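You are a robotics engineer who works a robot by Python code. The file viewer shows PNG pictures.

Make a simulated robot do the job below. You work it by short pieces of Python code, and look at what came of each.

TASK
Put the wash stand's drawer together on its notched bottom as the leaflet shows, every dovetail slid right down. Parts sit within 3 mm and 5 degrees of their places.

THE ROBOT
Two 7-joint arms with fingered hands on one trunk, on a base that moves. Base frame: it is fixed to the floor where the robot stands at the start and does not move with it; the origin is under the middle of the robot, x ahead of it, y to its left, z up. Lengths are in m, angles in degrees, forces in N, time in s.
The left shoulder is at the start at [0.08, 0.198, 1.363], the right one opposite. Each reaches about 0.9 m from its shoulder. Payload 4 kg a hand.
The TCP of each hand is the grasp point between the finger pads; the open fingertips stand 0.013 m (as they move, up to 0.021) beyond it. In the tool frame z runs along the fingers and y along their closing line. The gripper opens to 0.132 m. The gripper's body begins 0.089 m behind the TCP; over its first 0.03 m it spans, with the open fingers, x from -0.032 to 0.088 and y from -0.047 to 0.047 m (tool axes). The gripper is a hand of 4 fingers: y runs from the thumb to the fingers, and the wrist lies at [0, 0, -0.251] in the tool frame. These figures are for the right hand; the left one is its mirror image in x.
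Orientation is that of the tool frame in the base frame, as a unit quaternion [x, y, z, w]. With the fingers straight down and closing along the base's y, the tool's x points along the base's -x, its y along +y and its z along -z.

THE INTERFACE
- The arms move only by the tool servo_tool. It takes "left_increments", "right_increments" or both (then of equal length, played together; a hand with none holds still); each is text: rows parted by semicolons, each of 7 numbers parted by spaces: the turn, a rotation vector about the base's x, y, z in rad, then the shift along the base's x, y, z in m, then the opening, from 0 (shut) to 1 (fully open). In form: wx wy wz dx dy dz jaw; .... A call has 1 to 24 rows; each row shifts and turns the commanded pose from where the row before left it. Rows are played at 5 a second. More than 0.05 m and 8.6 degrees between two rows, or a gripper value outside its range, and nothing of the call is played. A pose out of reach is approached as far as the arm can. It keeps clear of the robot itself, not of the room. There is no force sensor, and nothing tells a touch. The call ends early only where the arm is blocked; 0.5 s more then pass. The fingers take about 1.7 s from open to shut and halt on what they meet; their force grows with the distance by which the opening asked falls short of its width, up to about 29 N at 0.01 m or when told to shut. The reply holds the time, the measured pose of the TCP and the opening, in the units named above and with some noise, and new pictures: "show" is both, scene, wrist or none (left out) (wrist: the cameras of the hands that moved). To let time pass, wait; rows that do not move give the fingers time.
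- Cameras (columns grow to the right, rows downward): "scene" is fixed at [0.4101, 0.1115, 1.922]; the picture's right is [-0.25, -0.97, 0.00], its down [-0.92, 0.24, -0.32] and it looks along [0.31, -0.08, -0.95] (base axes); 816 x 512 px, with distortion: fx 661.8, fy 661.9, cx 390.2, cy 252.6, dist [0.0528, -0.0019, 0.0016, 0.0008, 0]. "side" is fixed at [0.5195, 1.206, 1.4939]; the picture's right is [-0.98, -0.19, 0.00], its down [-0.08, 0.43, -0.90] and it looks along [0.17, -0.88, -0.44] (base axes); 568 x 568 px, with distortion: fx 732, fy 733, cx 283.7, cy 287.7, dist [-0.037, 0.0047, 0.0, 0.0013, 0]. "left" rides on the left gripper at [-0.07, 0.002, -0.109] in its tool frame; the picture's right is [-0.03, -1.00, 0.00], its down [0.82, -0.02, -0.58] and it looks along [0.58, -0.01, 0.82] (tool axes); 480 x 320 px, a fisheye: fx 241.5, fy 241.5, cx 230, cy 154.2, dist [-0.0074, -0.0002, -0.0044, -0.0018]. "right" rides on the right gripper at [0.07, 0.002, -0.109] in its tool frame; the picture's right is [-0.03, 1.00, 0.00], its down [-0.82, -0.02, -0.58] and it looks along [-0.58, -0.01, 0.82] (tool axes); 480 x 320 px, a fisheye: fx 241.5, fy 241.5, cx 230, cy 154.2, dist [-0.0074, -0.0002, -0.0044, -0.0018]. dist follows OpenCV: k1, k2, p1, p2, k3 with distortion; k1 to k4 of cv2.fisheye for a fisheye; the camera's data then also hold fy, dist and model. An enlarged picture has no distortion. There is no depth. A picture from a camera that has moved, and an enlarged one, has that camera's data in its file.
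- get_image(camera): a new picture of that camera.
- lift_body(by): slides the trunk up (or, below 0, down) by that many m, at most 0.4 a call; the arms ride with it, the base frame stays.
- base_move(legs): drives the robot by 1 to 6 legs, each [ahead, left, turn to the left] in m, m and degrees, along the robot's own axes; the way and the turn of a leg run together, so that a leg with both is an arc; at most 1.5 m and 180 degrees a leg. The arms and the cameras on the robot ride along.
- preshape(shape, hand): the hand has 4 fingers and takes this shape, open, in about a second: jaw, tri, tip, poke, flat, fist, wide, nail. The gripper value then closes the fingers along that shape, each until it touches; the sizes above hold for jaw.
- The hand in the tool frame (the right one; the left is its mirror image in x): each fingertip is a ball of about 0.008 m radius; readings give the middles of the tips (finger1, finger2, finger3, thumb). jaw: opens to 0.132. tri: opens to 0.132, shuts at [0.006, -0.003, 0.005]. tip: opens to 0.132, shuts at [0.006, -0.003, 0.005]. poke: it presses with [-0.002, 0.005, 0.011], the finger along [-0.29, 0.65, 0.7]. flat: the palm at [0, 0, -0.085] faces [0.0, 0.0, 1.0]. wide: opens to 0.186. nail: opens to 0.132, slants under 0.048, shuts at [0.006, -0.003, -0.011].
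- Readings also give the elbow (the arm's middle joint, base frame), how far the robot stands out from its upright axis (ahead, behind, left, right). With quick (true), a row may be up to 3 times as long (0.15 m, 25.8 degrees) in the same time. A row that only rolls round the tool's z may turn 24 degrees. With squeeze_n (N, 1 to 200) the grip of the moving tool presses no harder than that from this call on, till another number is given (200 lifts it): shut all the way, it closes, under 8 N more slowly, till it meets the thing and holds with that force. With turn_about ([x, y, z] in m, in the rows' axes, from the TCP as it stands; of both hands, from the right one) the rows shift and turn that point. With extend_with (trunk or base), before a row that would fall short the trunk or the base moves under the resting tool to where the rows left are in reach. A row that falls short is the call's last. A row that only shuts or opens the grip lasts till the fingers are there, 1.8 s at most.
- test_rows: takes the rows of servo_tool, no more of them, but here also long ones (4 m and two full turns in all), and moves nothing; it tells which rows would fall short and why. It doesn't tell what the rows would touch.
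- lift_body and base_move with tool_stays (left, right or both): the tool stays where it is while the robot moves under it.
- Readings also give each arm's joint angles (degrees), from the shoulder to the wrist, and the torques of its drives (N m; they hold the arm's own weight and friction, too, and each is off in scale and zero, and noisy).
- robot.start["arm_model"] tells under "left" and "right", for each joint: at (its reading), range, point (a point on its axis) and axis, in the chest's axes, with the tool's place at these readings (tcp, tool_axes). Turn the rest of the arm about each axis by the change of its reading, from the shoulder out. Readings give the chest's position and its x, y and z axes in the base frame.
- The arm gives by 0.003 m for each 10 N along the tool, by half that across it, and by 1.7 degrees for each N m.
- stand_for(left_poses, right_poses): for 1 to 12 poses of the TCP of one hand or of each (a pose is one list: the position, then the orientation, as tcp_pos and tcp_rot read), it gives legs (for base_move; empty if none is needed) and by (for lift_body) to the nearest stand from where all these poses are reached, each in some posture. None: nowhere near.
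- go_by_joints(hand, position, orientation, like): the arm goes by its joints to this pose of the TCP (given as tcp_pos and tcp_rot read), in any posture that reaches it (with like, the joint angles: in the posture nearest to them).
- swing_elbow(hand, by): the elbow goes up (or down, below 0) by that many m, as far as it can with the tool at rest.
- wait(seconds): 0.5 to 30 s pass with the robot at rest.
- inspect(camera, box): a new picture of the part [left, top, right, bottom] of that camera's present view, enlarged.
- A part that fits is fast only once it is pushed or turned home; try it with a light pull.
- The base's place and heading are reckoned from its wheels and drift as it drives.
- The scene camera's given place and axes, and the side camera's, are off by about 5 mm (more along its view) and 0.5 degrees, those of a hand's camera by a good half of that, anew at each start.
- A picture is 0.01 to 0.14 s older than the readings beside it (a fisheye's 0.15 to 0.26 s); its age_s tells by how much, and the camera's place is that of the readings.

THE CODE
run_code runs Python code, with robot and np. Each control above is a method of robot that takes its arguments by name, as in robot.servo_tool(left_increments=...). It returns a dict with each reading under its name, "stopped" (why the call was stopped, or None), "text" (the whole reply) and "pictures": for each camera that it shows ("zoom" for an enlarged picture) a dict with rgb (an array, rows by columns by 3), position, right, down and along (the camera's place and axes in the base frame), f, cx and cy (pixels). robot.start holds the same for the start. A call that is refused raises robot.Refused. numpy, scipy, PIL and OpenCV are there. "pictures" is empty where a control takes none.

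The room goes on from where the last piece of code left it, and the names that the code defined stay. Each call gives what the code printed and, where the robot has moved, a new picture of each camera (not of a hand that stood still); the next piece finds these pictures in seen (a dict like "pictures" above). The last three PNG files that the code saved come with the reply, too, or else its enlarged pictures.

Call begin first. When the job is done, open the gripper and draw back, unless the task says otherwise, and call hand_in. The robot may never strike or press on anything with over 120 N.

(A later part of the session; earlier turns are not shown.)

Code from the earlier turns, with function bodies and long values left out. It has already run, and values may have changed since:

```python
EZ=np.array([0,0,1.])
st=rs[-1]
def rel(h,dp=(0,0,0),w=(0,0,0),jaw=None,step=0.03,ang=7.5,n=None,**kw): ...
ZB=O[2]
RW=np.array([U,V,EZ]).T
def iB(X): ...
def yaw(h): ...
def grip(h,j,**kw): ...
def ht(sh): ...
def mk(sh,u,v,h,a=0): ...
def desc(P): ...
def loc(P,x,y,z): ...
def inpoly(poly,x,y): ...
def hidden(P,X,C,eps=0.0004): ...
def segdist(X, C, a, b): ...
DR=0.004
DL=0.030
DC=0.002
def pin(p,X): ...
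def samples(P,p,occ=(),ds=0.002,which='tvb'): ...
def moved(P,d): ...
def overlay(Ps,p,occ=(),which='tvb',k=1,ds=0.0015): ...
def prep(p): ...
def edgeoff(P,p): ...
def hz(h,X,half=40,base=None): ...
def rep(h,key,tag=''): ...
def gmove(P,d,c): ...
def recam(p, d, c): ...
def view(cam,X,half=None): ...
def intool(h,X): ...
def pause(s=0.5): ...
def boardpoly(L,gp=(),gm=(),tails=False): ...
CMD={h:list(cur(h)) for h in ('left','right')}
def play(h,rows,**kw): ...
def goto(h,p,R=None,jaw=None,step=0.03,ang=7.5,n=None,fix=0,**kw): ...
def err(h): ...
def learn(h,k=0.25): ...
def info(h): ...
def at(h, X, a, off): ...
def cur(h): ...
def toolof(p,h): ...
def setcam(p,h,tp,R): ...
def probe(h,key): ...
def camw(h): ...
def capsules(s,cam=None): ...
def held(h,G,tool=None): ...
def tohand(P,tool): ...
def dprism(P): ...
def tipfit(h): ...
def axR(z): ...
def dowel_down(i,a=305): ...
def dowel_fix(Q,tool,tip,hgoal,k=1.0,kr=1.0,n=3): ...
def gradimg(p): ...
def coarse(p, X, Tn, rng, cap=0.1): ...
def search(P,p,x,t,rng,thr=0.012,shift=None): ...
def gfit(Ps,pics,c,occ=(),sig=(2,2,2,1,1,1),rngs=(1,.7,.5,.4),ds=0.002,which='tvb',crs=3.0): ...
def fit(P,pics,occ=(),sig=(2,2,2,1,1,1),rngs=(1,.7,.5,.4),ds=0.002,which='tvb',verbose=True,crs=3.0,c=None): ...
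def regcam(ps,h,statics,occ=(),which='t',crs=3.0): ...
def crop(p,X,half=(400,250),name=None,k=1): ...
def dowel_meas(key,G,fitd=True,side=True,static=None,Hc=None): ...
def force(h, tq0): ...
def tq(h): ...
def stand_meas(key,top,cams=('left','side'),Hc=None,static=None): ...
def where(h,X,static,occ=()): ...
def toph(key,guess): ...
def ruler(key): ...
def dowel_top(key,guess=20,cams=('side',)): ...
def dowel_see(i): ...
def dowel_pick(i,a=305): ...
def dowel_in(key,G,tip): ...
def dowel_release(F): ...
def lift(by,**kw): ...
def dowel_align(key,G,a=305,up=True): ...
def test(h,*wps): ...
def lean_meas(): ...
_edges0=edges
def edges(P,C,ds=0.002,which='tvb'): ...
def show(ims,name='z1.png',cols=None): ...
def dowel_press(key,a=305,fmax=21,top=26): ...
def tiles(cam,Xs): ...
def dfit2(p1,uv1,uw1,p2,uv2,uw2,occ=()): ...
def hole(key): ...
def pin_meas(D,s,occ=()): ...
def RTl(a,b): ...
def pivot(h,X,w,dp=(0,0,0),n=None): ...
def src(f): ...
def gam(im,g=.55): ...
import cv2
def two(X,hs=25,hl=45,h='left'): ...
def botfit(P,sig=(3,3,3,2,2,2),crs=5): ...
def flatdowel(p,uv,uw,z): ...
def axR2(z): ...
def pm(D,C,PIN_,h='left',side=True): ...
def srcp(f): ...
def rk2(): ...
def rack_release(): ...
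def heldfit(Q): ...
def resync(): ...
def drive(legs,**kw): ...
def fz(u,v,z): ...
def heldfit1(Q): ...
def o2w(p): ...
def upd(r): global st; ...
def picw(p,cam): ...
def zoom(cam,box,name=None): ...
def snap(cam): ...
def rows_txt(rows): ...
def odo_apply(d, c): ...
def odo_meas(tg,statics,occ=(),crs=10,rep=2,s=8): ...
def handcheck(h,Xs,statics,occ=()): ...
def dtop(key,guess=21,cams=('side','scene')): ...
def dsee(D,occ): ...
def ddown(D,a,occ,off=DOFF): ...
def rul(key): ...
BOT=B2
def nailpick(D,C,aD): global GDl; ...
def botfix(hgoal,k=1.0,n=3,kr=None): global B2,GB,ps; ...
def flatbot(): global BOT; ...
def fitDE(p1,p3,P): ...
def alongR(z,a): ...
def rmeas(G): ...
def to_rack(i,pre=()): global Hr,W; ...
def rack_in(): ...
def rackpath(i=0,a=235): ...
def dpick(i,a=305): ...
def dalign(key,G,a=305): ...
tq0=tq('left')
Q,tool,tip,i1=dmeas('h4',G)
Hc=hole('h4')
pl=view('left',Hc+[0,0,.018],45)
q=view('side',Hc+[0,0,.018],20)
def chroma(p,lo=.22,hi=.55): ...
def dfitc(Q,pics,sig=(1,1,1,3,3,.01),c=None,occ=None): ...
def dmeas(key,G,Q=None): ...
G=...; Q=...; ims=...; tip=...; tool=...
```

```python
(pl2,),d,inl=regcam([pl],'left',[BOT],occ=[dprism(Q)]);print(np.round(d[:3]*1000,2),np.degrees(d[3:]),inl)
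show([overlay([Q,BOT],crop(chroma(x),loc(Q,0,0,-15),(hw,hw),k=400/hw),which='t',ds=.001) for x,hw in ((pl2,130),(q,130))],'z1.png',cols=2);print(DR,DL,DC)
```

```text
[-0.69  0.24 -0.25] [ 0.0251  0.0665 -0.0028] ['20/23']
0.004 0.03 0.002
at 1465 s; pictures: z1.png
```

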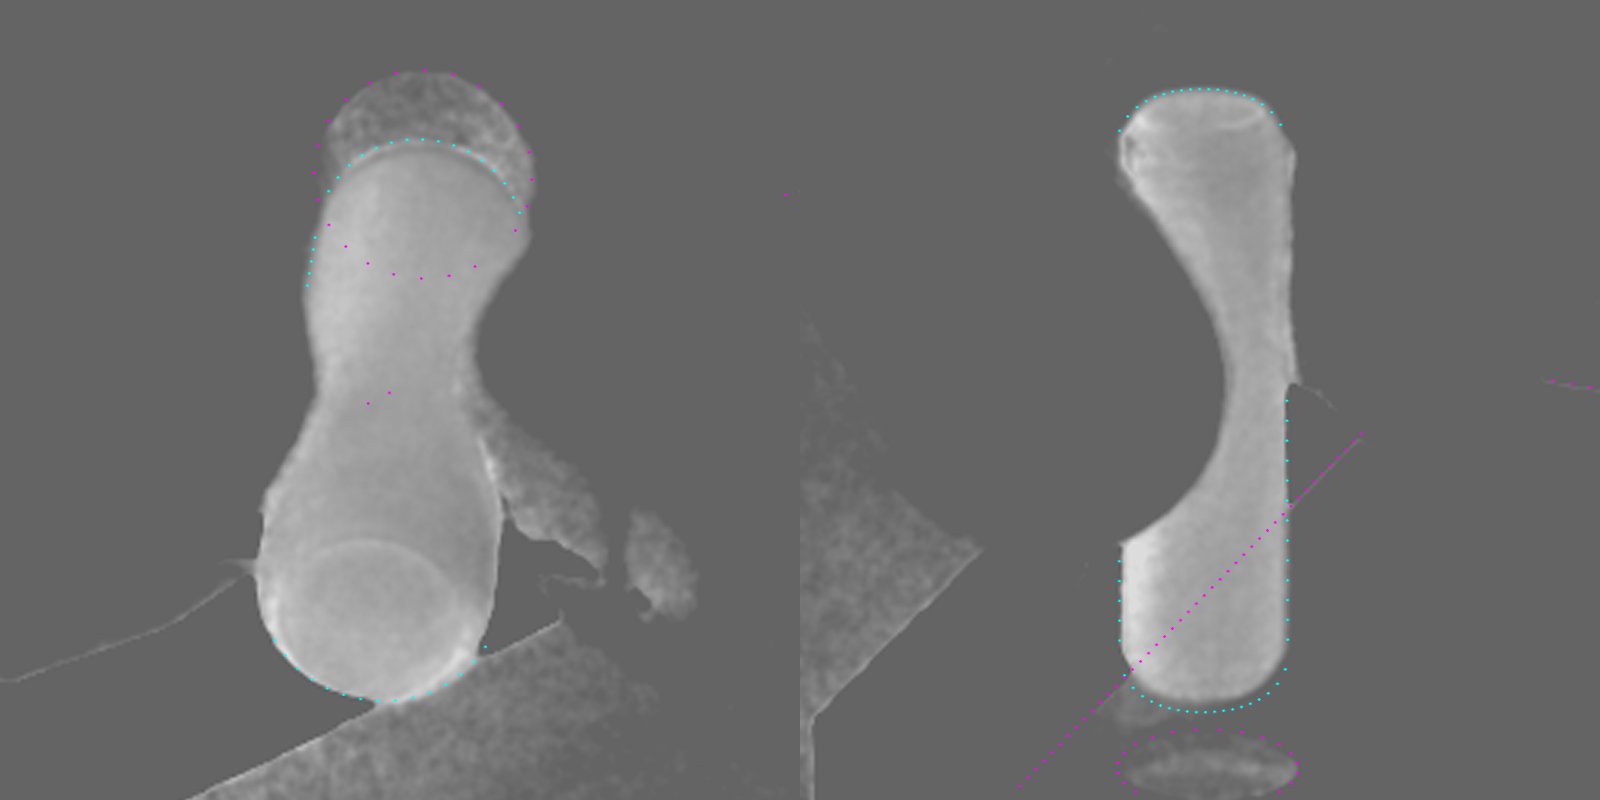

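```python
def dfitc(Q,pics,sig=(1.5,1.5,1.5,4,4,.01),c=None,occ=None):
    cp=[chroma(p) for p in pics];occ=[BOT] if occ is None else occ
    for cr,rg in ((2,(1.6,1.6,1.6)),(0,(1.6,1.2,1.0))):
        Q=fit(Q,cp,occ=occ,sig=sig,verbose=False,crs=cr,c=loc(Q,0,0,-15) if c is None else c,rngs=rg)
    return Q
for dd in ([0,0,0,0,0,0],[0,0,0,-.05,0,0],[0,0,.001,.03,.03,0],[0,.001,-.001,-.05,-.03,0]):
    Q2=dfitc(gmove(Q,np.array(dd,float),loc(Q,0,0,-15)),[pl2,q]);print(np.round((loc(Q2,0,0,-30)-Hc)@RW*1000,2),np.round((Q2['t']-Hc)@RW*1000,2),np.round(np.degrees((Q2['R'][:,2]@RW)[:2]),1),Q2['inl'])
show([overlay([Q2,BOT],crop(chroma(x),loc(Q,0,0,-15),(hw,hw),k=300/hw),which='t',ds=.001) for x,hw in ((pl2,130),(q,130))],'z1.png',cols=2)
```

```text
[ 0.21 -0.01  4.21] [ 0.79 -1.01 34.19] [ 1.1 -1.9] ['34/39', '37/64']
[ 0.21 -0.01  4.21] [ 0.79 -1.01 34.19] [ 1.1 -1.9] ['34/39', '37/64']
[ 0.21 -0.01  4.21] [ 0.79 -1.01 34.19] [ 1.1 -1.9] ['34/39', '37/64']
[ 0.21 -0.01  4.21] [ 0.79 -1.01 34.19] [ 1.1 -1.9] ['34/39', '37/64']
at 1465 s; pictures: z1.png
```

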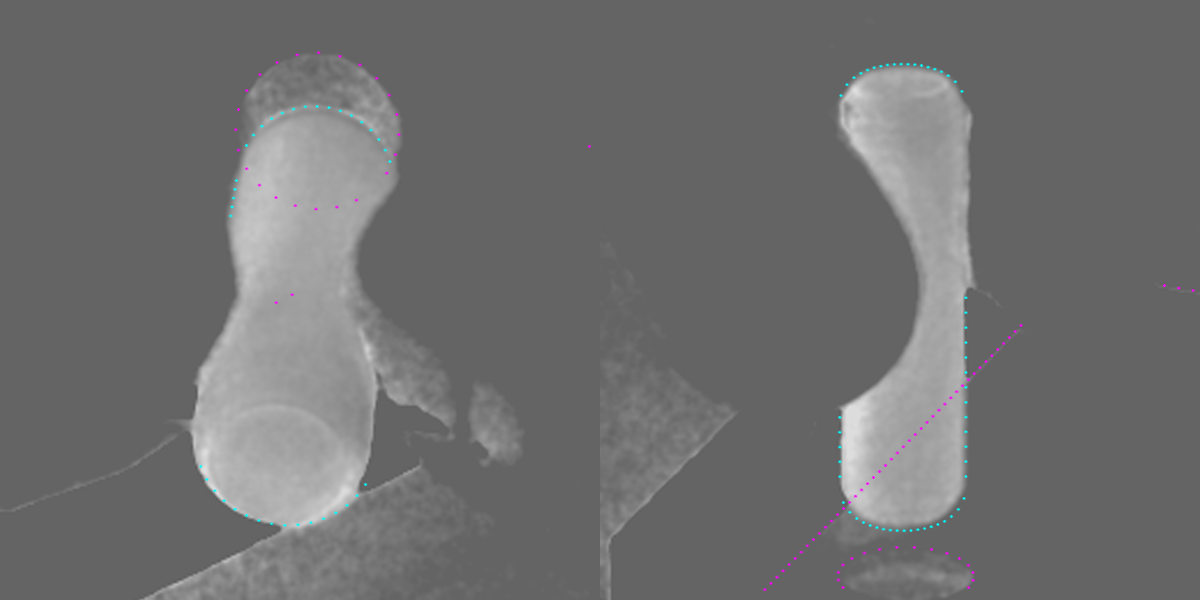

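```python
Q,tool,tip,ims=dmeas('h4',G);G=tohand(Q,tool)
def dmouth(key,G,tip):
    global tq0
    tq0=tq('left');rel('left',RW@np.array([-tip[0]*.5,-tip[1]*.5,-.6-tip[2]])/1000,n=3);pause();ims=[]
    for k in range(7):
        Q,tool,tip,i1=dmeas(key,G);G=tohand(Q,tool);F=force('left',tq0);print('   F',np.round(F,1));ims+=i1;top=(Q['t']-hole(key))@RW*1000
        if F[2]>4.5 or (F[2]>3.3 and tip[2]>-.5): break
        c=np.clip(-top[:2]*.5,-.5,.5) if tip[2]<-.9 else np.zeros(2)
        rel('left',RW@np.r_[c,-1.4]/1000,n=2);pause()
    return G,Q,tip,F,ims
G,Q,tip,F,ims=dmouth('h4',G,tip);show(ims[0::2]+ims[1::2],'z1.png',cols=len(ims)//2)
```

```text
h4 tip [0.19 0.02 4.25] top [ 0.77 -0.97 34.22] lean [ 1.1 -1.9] ['20/21'] ['33/39', '36/64'] intool [-16.1   3.5  -5.5]
h4 tip [-0.27  0.27 -1.4 ] top [ 0.95 -2.54 28.45] lean [ 2.3 -5.4] ['9/9'] ['27/37', '46/47'] intool [-15.1   4.   -4.8]
   F [0.1 0.  0.9]
h4 tip [ 0.97 -2.23 -2.67] top [ 1.05 -2.35 27.33] lean [ 0.2 -0.2] ['6/6'] ['17/17', '41/42'] intool [-14.8   3.8  -5.1]
   F [-0.1  0.2  2.3]
h4 tip [-0.37  0.57 -2.16] top [-0.63 -0.1  27.83] lean [-0.5 -1.3] ['13/15'] ['24/25', '38/45'] intool [-16.    4.   -7.2]
   F [-0.3  0.8  2.7]
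h4 tip [ 0.4  -0.88 -2.66] top [ 0.03  0.04 27.33] lean [-0.7  1.8] ['3/3'] ['27/27', '40/43'] intool [-15.6   3.7  -8.5]
   F [-0.3  0.2  2. ]
h4 tip [ 0.92 -1.91 -3.34] top [ 1.52 -2.29 26.65] lean [ 1.1 -0.7] ['6/8'] ['38/38', '18/41'] intool [-13.8   3.9  -9.6]
   F [-0.7  0.6  2.1]
h4 tip [ 1.18 -2.91 -3.36] top [ 4.23 -2.93 26.49] lean [ 5.8 -0. ] ['8/8'] ['29/29', '26/30'] intool [ -9.7   3.7 -10.5]
   F [-0.8  0.2  0.2]
h4 tip [ 1.2  -3.94 -3.99] top [ 5.66 -5.03 25.65] lean [ 8.5 -2.1] [] ['50/54', '29/37'] intool [-6.8  4.  -9.9]
   F [-1.5  0.1  1.4]
at 1476 s; pictures: scene, left, side, z1.png
```

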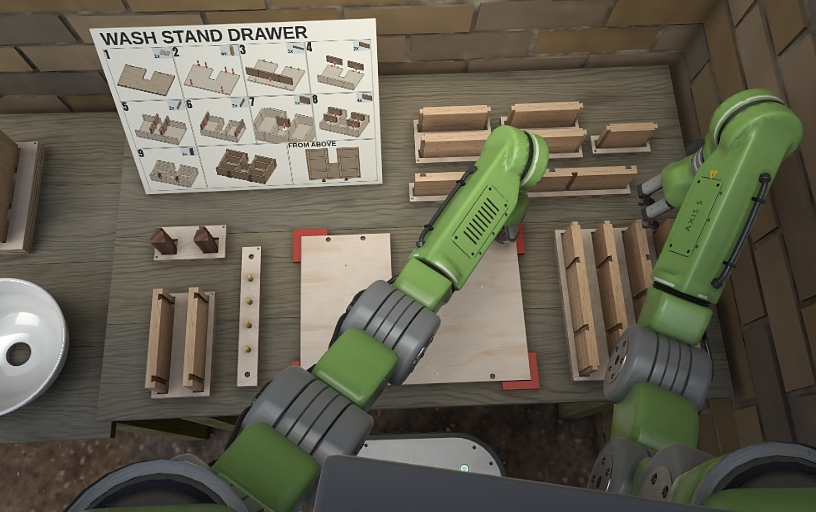

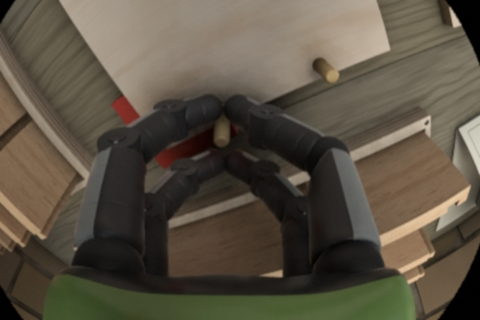

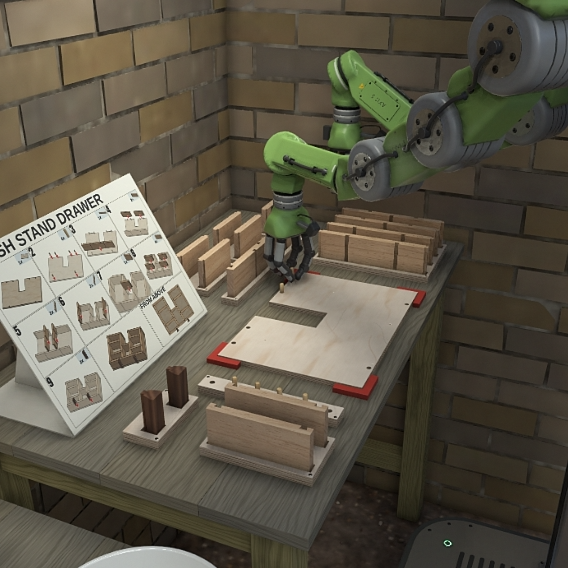

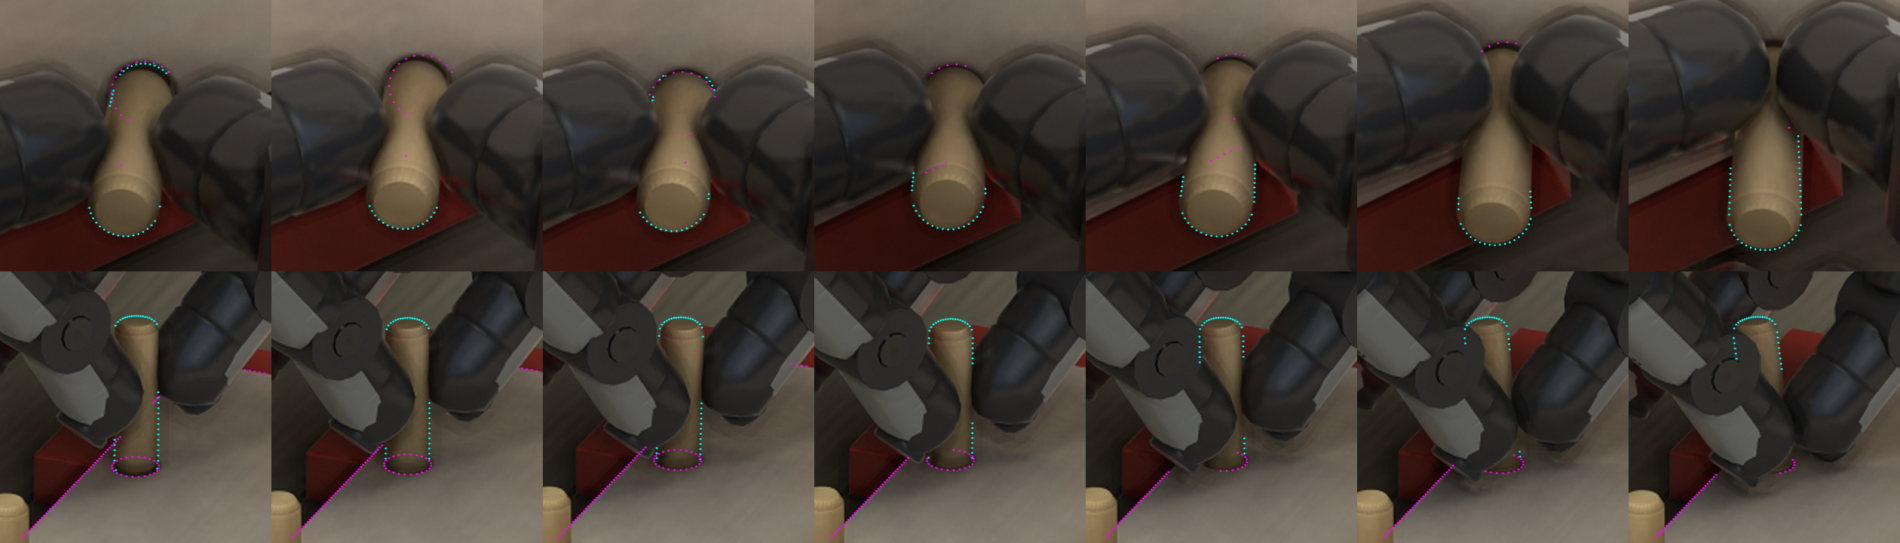

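```python
print(st['left_fingertips']);rel('left',jaw=.12,n=4);grip('left',.13);pause();print(st['left_fingertips'])
rel('left',EZ*.007,n=2);pause()
def smeas(key,Q,extra=True):
    # a dowel that stands in its hole: the axis passes through the hole's mouth
    Hc=hole(key);pl=view('left',Hc+[0,0,.012],50);(pl,),d,inl=regcam([pl],'left',[BOT],occ=[dprism(Q)]);tool=toolof(pl,'left');q=view('side',Hc+[0,0,.014],20)
    z=Q['R'][:,2];s=(Q['t']-Hc)@z;c=Hc-z*.001;P=dict(sh='dowel',t=Hc+z*s,R=Q['R'])
    Q=dfitc(P,[pl,q],sig=(.25,.25,3,6,6,.01),c=c);top=(Q['t']-Hc)@RW*1000;z=Q['R'][:,2]@RW
    print(key,'top',np.round(top,2),'lean',np.round(np.degrees(z[:2]),1),inl,Q['inl'],'intool',np.round((Q['t']-tool[0])@tool[1]*1000,1))
    return Q,tool,top,[overlay([Q,BOT],crop(x,Hc+[0,0,.014],(hw,hw),k=180/hw),which='t',ds=.001) for x,hw in zip((pl,q),(150,170))]
Q,tool,top,ims=smeas('h4',Q);show(ims,'z1.png',cols=2)
```

```text
[[-0.018, 0.0113, 0.0047], [0.0178, 0.0082, 0.0061], [0.0181, -0.0036, 0.006], [-0.0178, -0.0058, 0.0037]]
[[-0.0178, 0.0168, 0.0049], [0.0182, 0.0154, 0.0043], [0.018, -0.0164, 0.0061], [-0.0186, -0.0171, 0.0054]]
h4 top [ 4.2  -3.63 26.9 ] lean [ 8.4 -7. ] ['26/27'] ['63/71', '78/78'] intool [-8.1  4.7 -6. ]
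at 1480 s; pictures: scene, left, side, z1.png
```

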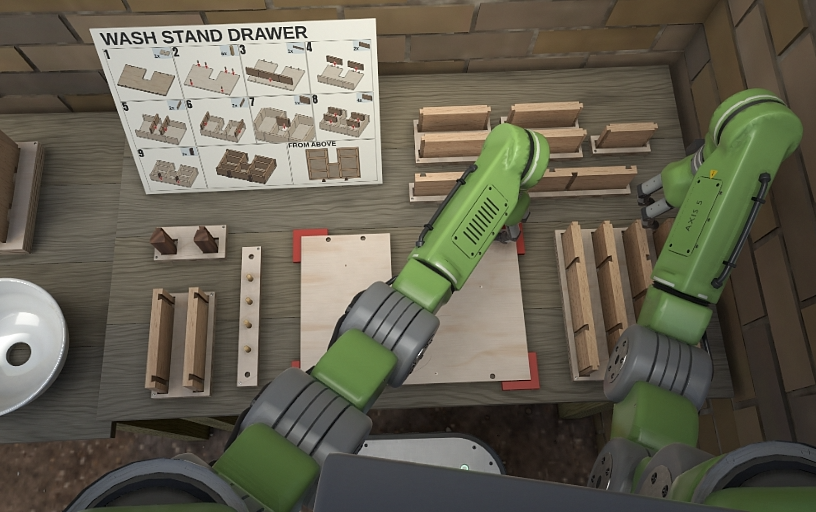

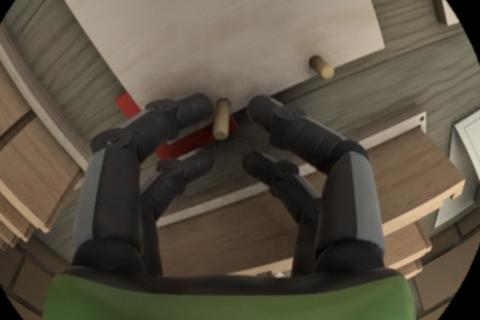

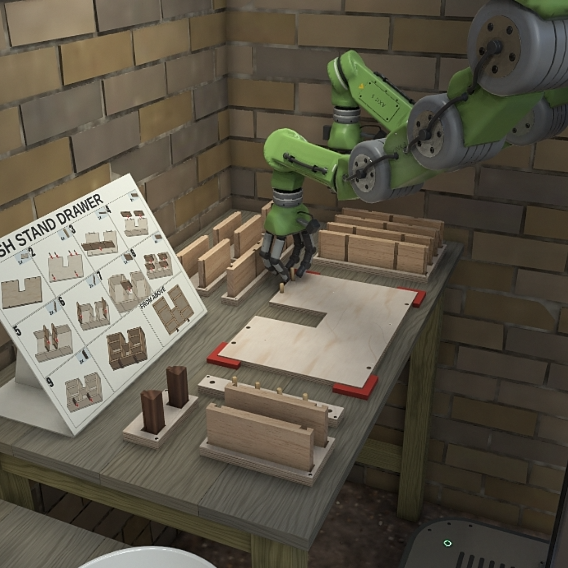

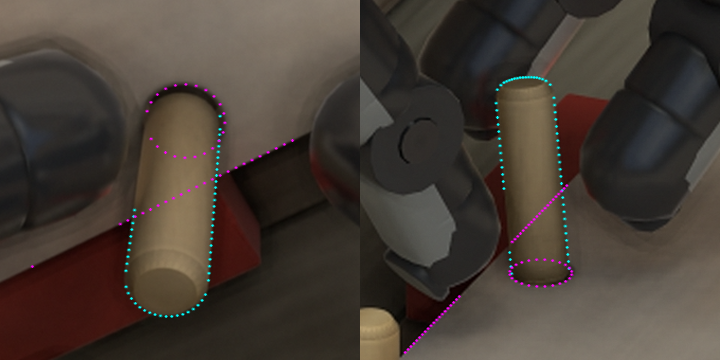

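```python
Hc=hole('h4');R=CMD['left'][1]
def axat(Q,hh): return Q['t']+Q['R'][:,2]*(ZB+hh/1000-Q['t'][2])/Q['R'][2,2]
c=(axat(Q,19)-tool[0])@tool[1]*1000;print(c)
rel('left',R@np.array([c[0]-1,c[1],c[2]-5])/1000,n=3);grip('left',0,squeeze_n=200);pause();print(st['left_fingertips'])
Q,tool,top,ims=smeas('h4',Q)
for k in range(7):
    o=(axat(Q,19)-Hc)@RW*1000;c=(axat(Q,19)-tool[0])@tool[1]*1000
    if np.hypot(*top[:2])<.7 or top[:2]@(R[:,0]@RW)[:2]<.3: break
    gap=max(7.0-c[0],0);mv=-R[:,0]*gap-RW@np.r_[o[:2],0]*.55+R[:,1]*c[1]*.5*(gap>1)
    rel('left',mv/1000,n=2);pause();Q,tool,top,i1=smeas('h4',Q);ims+=i1
show(ims[0::2]+ims[1::2],'z1.png',cols=len(ims)//2)
```

```text
[-9.7175  4.3168  1.8123]
[[-0.0186, 0.0048, 0.005], [0.0184, 0.0047, 0.0053], [0.0179, -0.0041, 0.0049], [-0.0182, -0.0043, 0.0041]]
h4 top [ 5.86 -5.74 24.37] lean [ 12.4 -10.1] ['20/21'] ['46/56', '11/13'] intool [4.2 0.9 0.6]
h4 top [ 2.81 -2.97 22.35] lean [ 6.6 -5.9] ['13/16'] ['33/47', '7/7'] intool [8.5 1.1 2.4]
h4 top [ 1.4  -0.63 24.61] lean [ 3.6 -1.3] ['21/28'] ['49/64', '8/12'] intool [ 7.9  0.4 -0.7]
h4 top [ 0.26 -0.12 27.94] lean [0.4 0.7] ['11/12'] ['81/95', '10/10'] intool [ 7.2  0.  -4.1]
at 1487 s; pictures: scene, left, side, z1.png
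```

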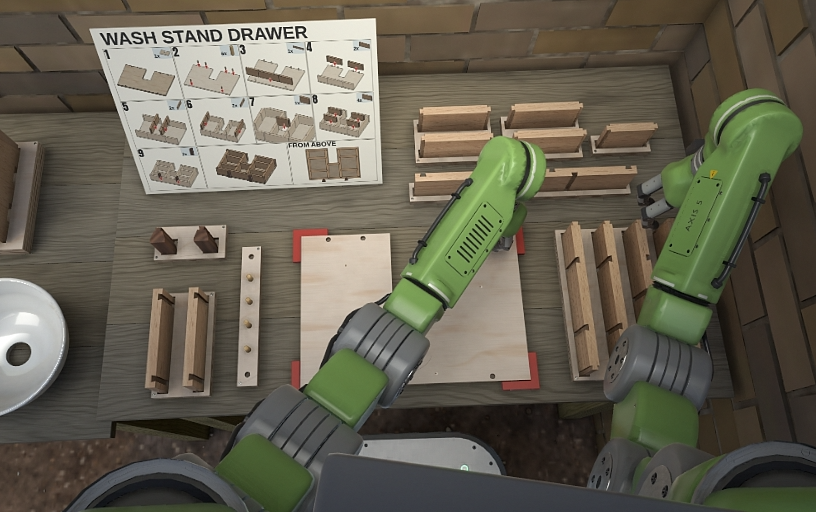

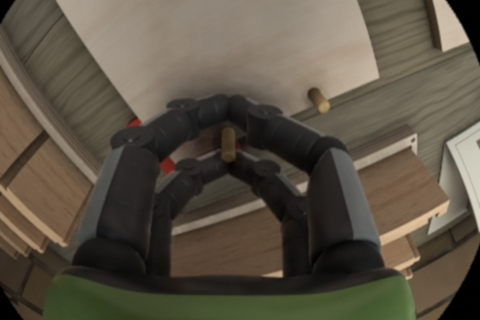

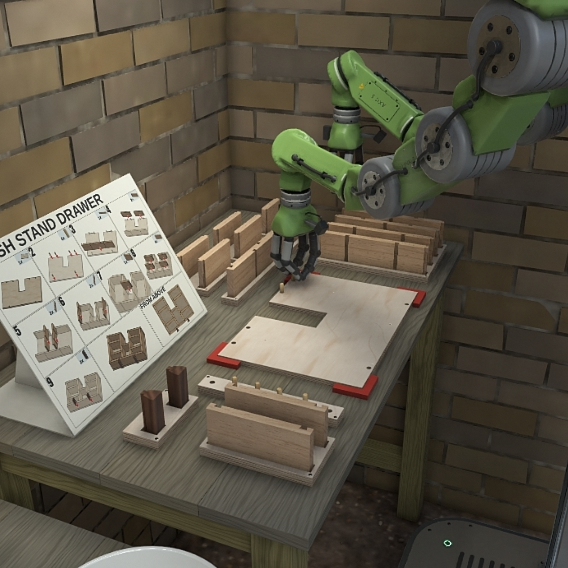

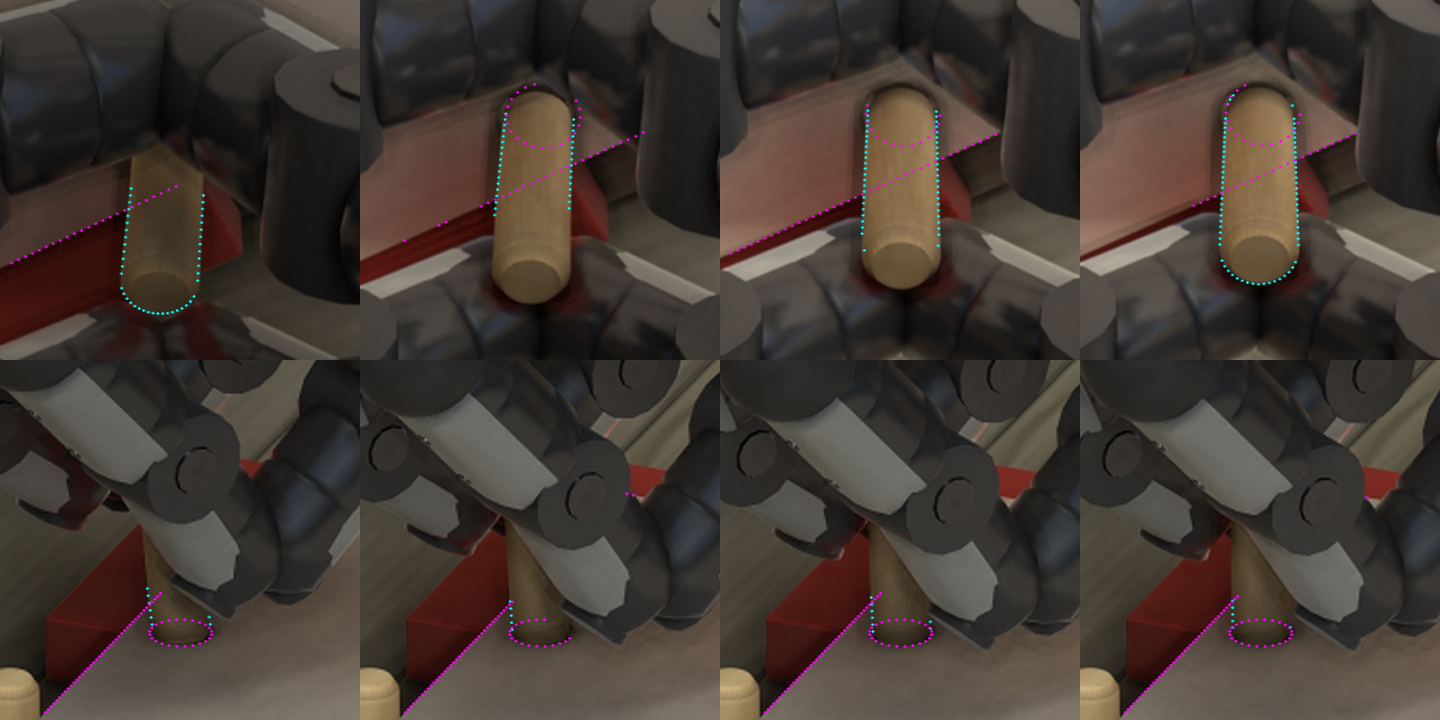

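```python
rel('left',R[:,0]*.004,n=2);grip('left',.2);rel('left',EZ*.03,n=3);goto('left',*at('left',Hc+[0,0,.048],330,[-14,0,13]),n=3);pause()
Q=dict(sh='dowel',t=Hc+[0,0,.0275],R=RW);Q,tool,top,ims=smeas('h4',Q);Q,tool,top,ims=smeas('h4',Q);show(ims,'z1.png',cols=2)
```

```text
h4 top [ 0.27  0.44 28.06] lean [0.8 0.8] ['33/33'] ['91/100', '91/93'] intool [-14.5   1.3  33.5]
h4 top [ 0.27  0.46 28.07] lean [0.8 0.9] ['33/33'] ['90/100', '90/93'] intool [-14.5   1.3  33.5]
at 1491 s; pictures: scene, left, side, z1.png
```

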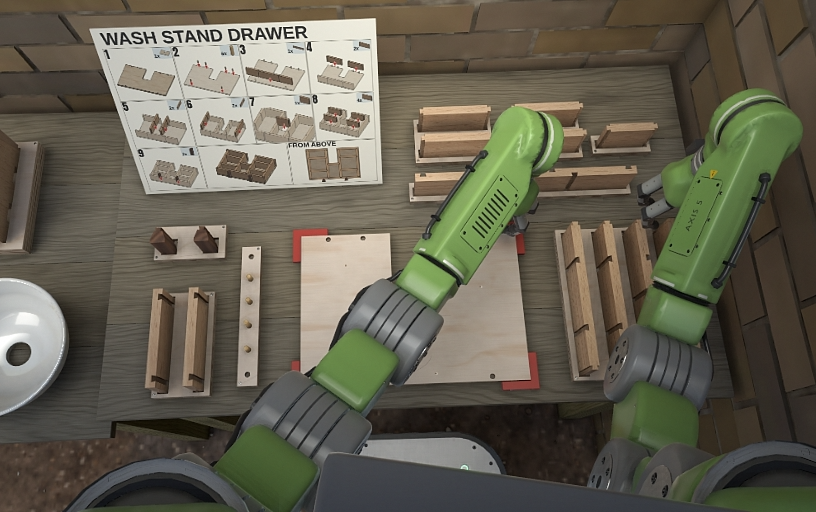

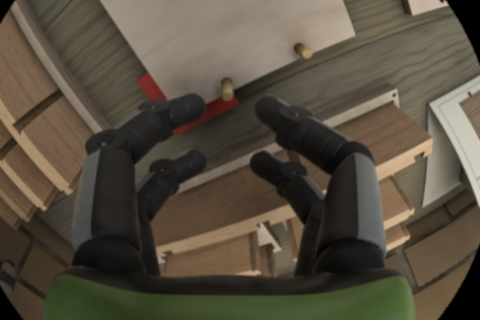

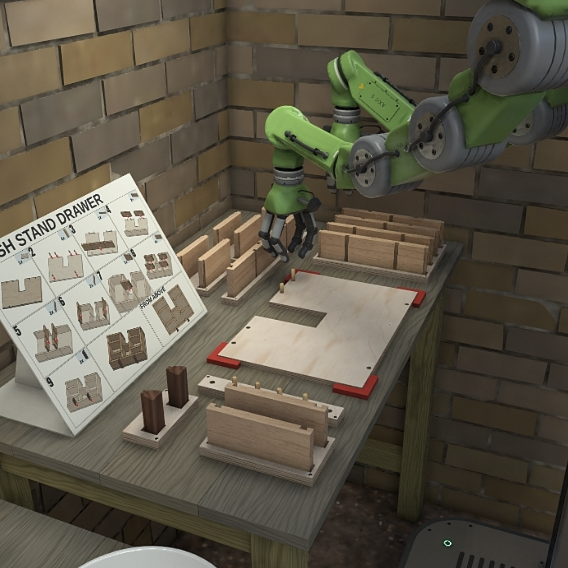

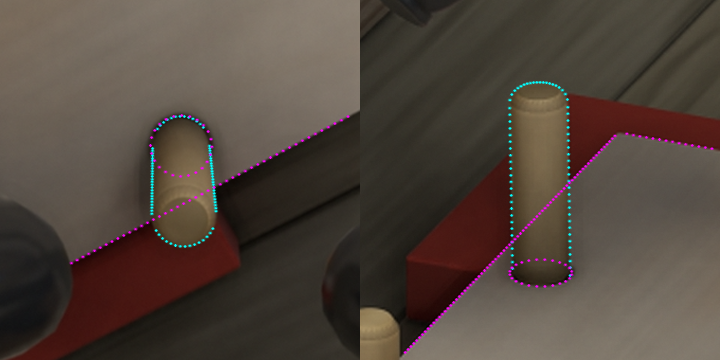

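```python
def vset(key,Q,a=24,h='left'):
    grip(h,0,squeeze_n=200);pause();ft=np.array(st[h+'_fingertips'])*1000;off=np.array([17.6,(ft[1][1]+ft[2][1])/2*.7,12.6]);print('off',off)
    goto(h,*at(h,Q['t']+[0,0,.015],a,off));pause();learn(h,.4);goto(h,*at(h,Q['t']+[0,0,.004],a,off),step=.004);pause();info(h)
    for k in range(5):
        Q2,tool,top,ims=smeas(key,Q);e=(Q['t']-tool[0])@tool[1]*1000-off;print('   top-V',np.round(e,2))
        if np.hypot(*e[:2])<.55 and k: break
        rel(h,CMD[h][1]@np.r_[e[:2]*.7,e[2]-1.8]/1000,n=2);pause()
    return off,ims
off,ims=vset('h4',Q);show(ims,'z1.png',cols=2)
```

```text
off [17.6  -0.07 12.6 ]
left uvh [ 107.2 -144.7   43.3] yaw 23.78 lean -0.07 0.22 err [ 0.   1.  -1.4] [ 0.22  0.07 -0.22] w 0.0 q [-38.1, 35.3, 6.9, 53.9, 139.8, 118.6, 112.3] chest 1.3687999999999998
h4 top [ 0.34  0.36 27.67] lean [0.6 1.5] ['29/29'] ['45/66', '74/75'] intool [16.4  0.9 16.6]
   top-V [-1.18  0.86  3.63]
h4 top [ 0.52 -0.1  26.94] lean [0.8 1. ] ['35/36'] ['44/64', '74/75'] intool [17.   0.1 15.6]
   top-V [-0.58 -0.5   1.91]
h4 top [ 0.52 -0.11 26.95] lean [0.8 0.9] ['35/36'] ['44/64', '74/75'] intool [17.   0.  15.6]
   top-V [-0.58 -0.53  1.91]
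h4 top [ 0.85 -1.06 24.56] lean [0.8 0.9] ['29/29'] ['42/63', '74/84'] intool [17.8  0.4 17.4]
   top-V [ 0.28 -1.22  1.29]
h4 top [ 0.36  0.16 24.9 ] lean [0.7 1.3] ['32/32'] ['42/65', '75/85'] intool [17.1  1.  17.8]
   top-V [-0.45  0.75  1.98]
at 1502 s; pictures: scene, left, side, z1.png
```

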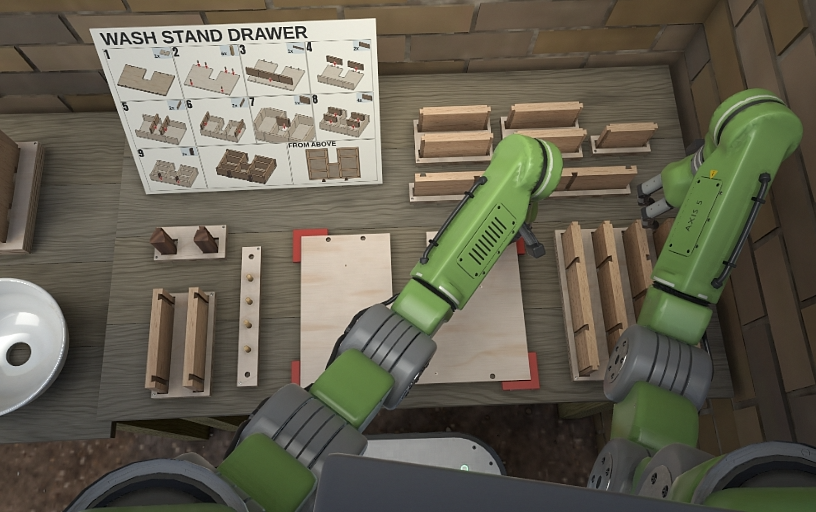

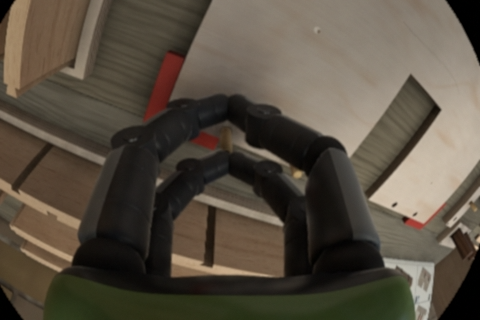

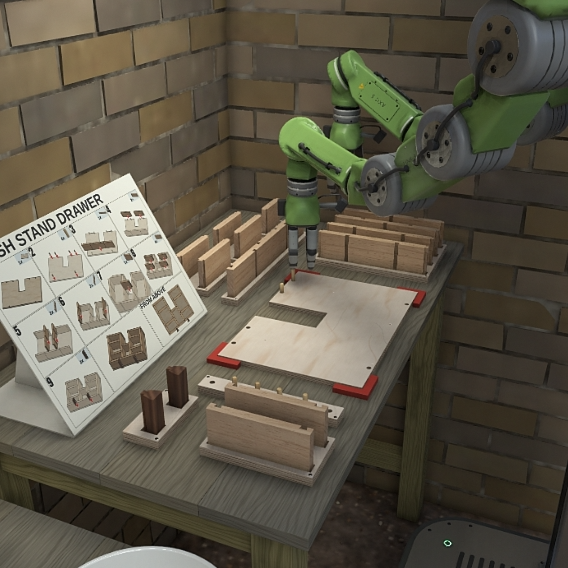

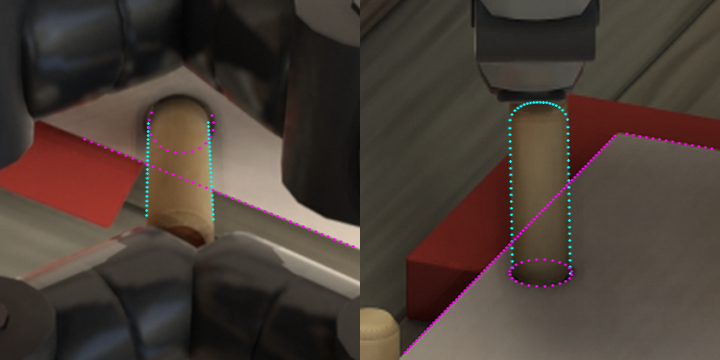

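```python
def lmeas(key,Q,off,h='left'):
    Hc=hole(key);pl=view(h,Hc+[0,0,.012],50);(pl,),d,inl=regcam([pl],h,[BOT],occ=[dprism(Q)]);tool=toolof(pl,h);q=view('side',Hc+[0,0,.014],20)
    ht=min((tool[0]+tool[1]@off/1000-Hc)[2],.028);z=Q['R'][:,2];P=dict(sh='dowel',t=Hc+z*(ht-.002),R=Q['R'],which='v')
    Q=dfitc(P,[pl,q],sig=(.3,.3,.01,6,6,.01),c=Hc);ln=np.degrees((Q['R'][:,2]@RW)[:2])
    return Q,ln,ht*1000,[overlay([Q,BOT],crop(x,Hc+[0,0,.014],(hw,hw),k=135/hw),which='t',ds=.001) for x,hw in zip((pl,q),(130,150))]
def vpress(key,Q,off,n=12,fmax=19,h='left',t0=True):
    global tq0
    if t0: tq0=tq(h)
    ims=[];c=np.zeros(2)
    for k in range(n):
        rel(h,RW@np.r_[c,-1.5]/1000,n=2);pause();F=force(h,tq0);Q,ln,ht,i1=lmeas(key,Q,off,h);ims+=i1
        print('F',np.round(F,1),'lean',np.round(ln,1),'V h %.1f'%ht,'cmd %.1f'%(iB(CMD[h][0])[2]*1000),Q['inl'],np.round(c,1))
        if np.hypot(*ln)>4 or F[2]>fmax or (ht<19.8 and F[2]>11): break
        o=np.radians(ln)*ht;c=np.where(abs(o)>.35,np.clip(-o*.6,-.6,.6),0)*(F[2]>1.5)
    return Q,ln,ht,F,ims
Q1,ln,ht,F,ims=vpress('h4',Q,off,n=7);show(ims[0::2]+ims[1::2],'z1.png',cols=len(ims)//2)
```

```text
F [-0.2  0.5  2.6] lean [-0.8  1.1] V h 28.0 cmd 41.5 ['45/60', '69/71'] [0. 0.]
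F [-0.4  0.4  3.9] lean [-0.1  0.8] V h 27.7 cmd 40.0 ['37/52', '70/72'] [ 0.2 -0.3]
F [-0.8  0.7  5.7] lean [ 1.5 -1.1] V h 28.0 cmd 38.5 ['36/47', '66/69'] [ 0.  -0.2]
F [-0.9  0.4  6.7] lean [ 1.5 -0. ] V h 27.4 cmd 37.0 ['35/49', '64/64'] [-0.4  0.3]
F [-1.1  0.4  9.4] lean [ 1.1 -0.4] V h 27.0 cmd 35.5 ['37/53', '62/65'] [-0.4  0. ]
F [-1.1  0.9 11.6] lean [0. 0.] V h 24.6 cmd 34.0 ['39/54', '59/66'] [-0.3  0. ]
F [-1.2  0.8 13. ] lean [ 1.  -2.8] V h 25.0 cmd 32.5 ['32/48', '56/58'] [0. 0.]
at 1511 s; pictures: scene, left, side, z1.png
```

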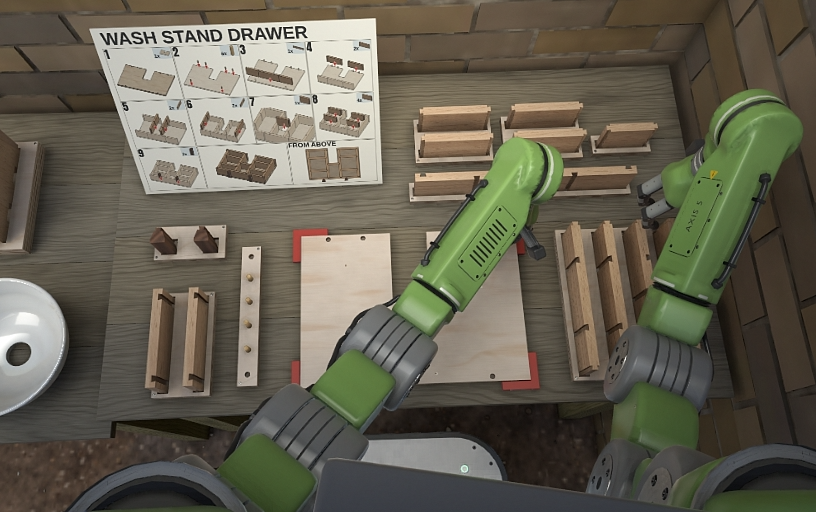

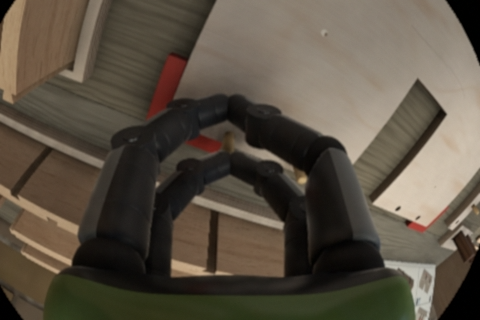

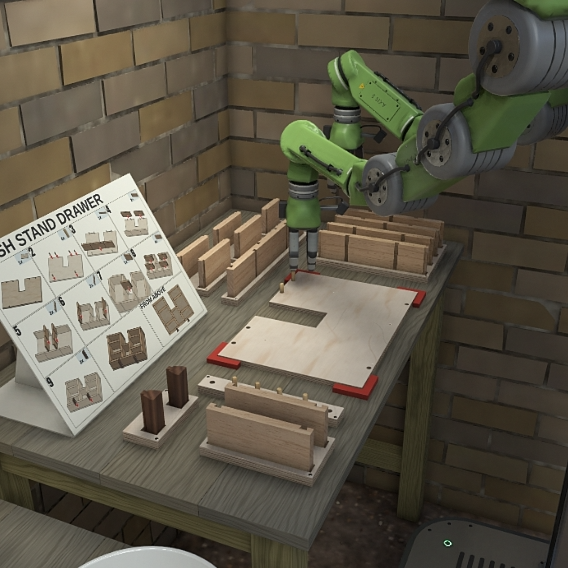

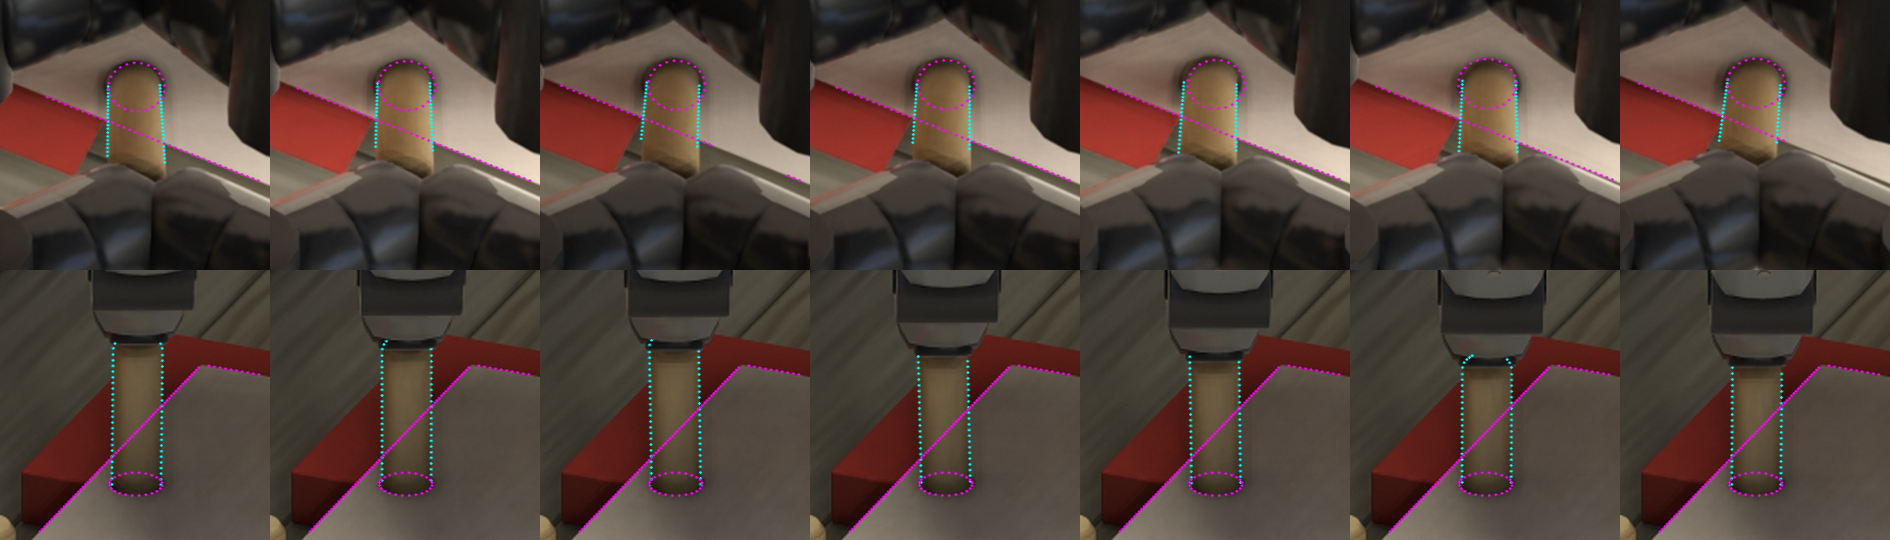

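```python
Q1,ln,ht,F,ims=vpress('h4',Q1,off,n=3,t0=False)
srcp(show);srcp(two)
show(ims[-6:]) 
```

```text
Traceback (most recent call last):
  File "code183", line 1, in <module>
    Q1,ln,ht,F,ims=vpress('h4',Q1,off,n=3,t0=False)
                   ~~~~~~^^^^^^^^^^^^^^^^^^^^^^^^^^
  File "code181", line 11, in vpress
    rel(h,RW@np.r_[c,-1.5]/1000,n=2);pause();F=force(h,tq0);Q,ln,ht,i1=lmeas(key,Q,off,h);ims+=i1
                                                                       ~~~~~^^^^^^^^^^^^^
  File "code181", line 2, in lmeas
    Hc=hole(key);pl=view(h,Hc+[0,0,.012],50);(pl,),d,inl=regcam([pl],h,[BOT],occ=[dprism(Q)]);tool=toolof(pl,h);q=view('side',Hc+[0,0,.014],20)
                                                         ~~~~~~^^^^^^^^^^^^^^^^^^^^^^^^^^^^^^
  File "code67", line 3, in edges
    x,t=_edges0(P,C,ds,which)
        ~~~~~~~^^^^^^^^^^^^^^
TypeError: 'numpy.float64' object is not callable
at 1513 s; pictures: scene, side, 3025_zoom.png
```

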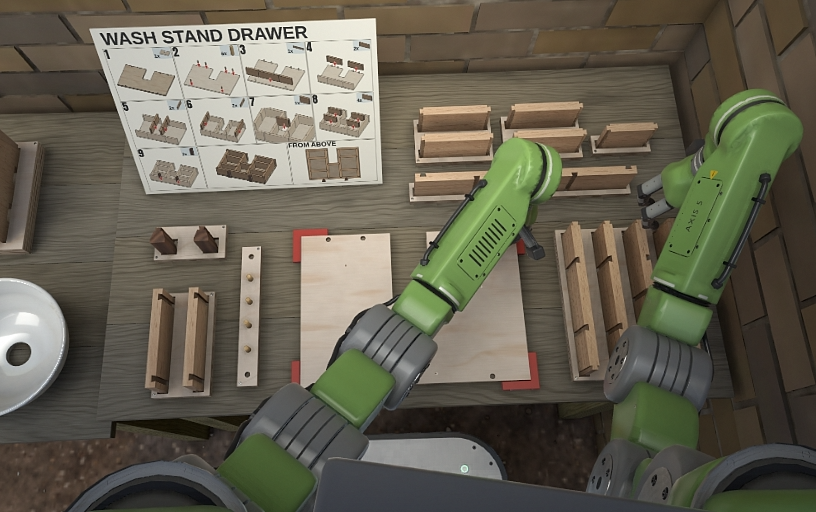

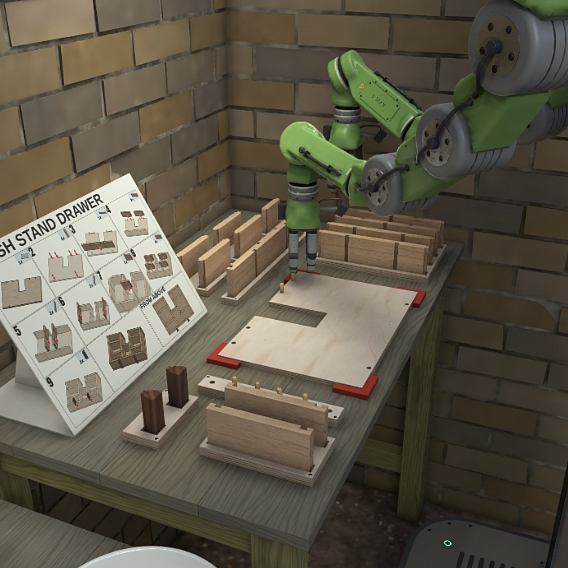

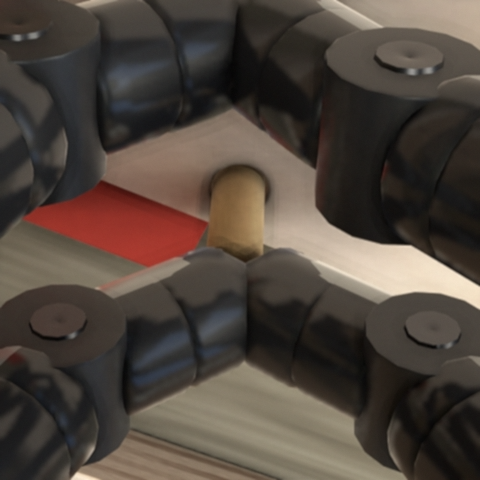

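```python
print(type(_edges0),type(edges))
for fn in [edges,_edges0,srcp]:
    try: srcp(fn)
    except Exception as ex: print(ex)
import types
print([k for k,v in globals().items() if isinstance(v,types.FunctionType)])
print(force('left',tq0))
```

```text
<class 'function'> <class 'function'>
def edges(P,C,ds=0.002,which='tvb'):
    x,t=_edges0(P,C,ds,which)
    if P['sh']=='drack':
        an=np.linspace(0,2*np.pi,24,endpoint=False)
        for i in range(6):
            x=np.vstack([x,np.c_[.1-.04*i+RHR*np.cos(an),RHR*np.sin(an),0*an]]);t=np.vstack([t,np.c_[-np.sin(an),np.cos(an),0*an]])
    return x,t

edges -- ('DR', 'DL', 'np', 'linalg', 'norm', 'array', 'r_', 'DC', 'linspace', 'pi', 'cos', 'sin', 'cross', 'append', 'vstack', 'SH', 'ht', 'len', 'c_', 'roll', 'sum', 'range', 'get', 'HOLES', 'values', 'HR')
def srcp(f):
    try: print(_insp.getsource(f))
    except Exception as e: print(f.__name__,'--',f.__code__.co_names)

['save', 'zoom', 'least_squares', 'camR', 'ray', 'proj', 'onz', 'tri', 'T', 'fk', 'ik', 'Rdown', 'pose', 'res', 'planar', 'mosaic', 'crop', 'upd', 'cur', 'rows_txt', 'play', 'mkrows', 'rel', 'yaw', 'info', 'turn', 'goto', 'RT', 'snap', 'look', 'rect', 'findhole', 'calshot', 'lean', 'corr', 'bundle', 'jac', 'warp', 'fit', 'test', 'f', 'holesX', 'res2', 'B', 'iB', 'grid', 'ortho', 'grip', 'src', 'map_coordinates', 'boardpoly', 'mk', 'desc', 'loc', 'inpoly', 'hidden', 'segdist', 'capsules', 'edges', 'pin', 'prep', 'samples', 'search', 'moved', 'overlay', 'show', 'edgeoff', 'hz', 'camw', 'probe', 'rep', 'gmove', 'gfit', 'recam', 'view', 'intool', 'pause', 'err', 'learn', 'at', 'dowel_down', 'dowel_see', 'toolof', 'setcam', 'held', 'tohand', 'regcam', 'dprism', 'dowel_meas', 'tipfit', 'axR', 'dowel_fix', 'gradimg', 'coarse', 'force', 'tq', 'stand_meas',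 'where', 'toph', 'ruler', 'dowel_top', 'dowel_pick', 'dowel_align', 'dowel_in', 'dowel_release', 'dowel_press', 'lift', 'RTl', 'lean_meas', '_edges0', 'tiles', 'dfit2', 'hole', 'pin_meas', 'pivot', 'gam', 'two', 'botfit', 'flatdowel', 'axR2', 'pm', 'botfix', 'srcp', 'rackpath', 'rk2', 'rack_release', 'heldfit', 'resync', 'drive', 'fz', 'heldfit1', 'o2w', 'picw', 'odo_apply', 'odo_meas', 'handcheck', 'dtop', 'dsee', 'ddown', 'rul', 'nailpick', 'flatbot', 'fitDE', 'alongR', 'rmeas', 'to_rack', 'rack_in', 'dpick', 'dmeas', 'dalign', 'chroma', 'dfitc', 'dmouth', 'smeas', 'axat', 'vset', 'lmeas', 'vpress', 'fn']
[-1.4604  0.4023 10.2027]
at 1513 s; pictures: none, as the robot has not moved
```

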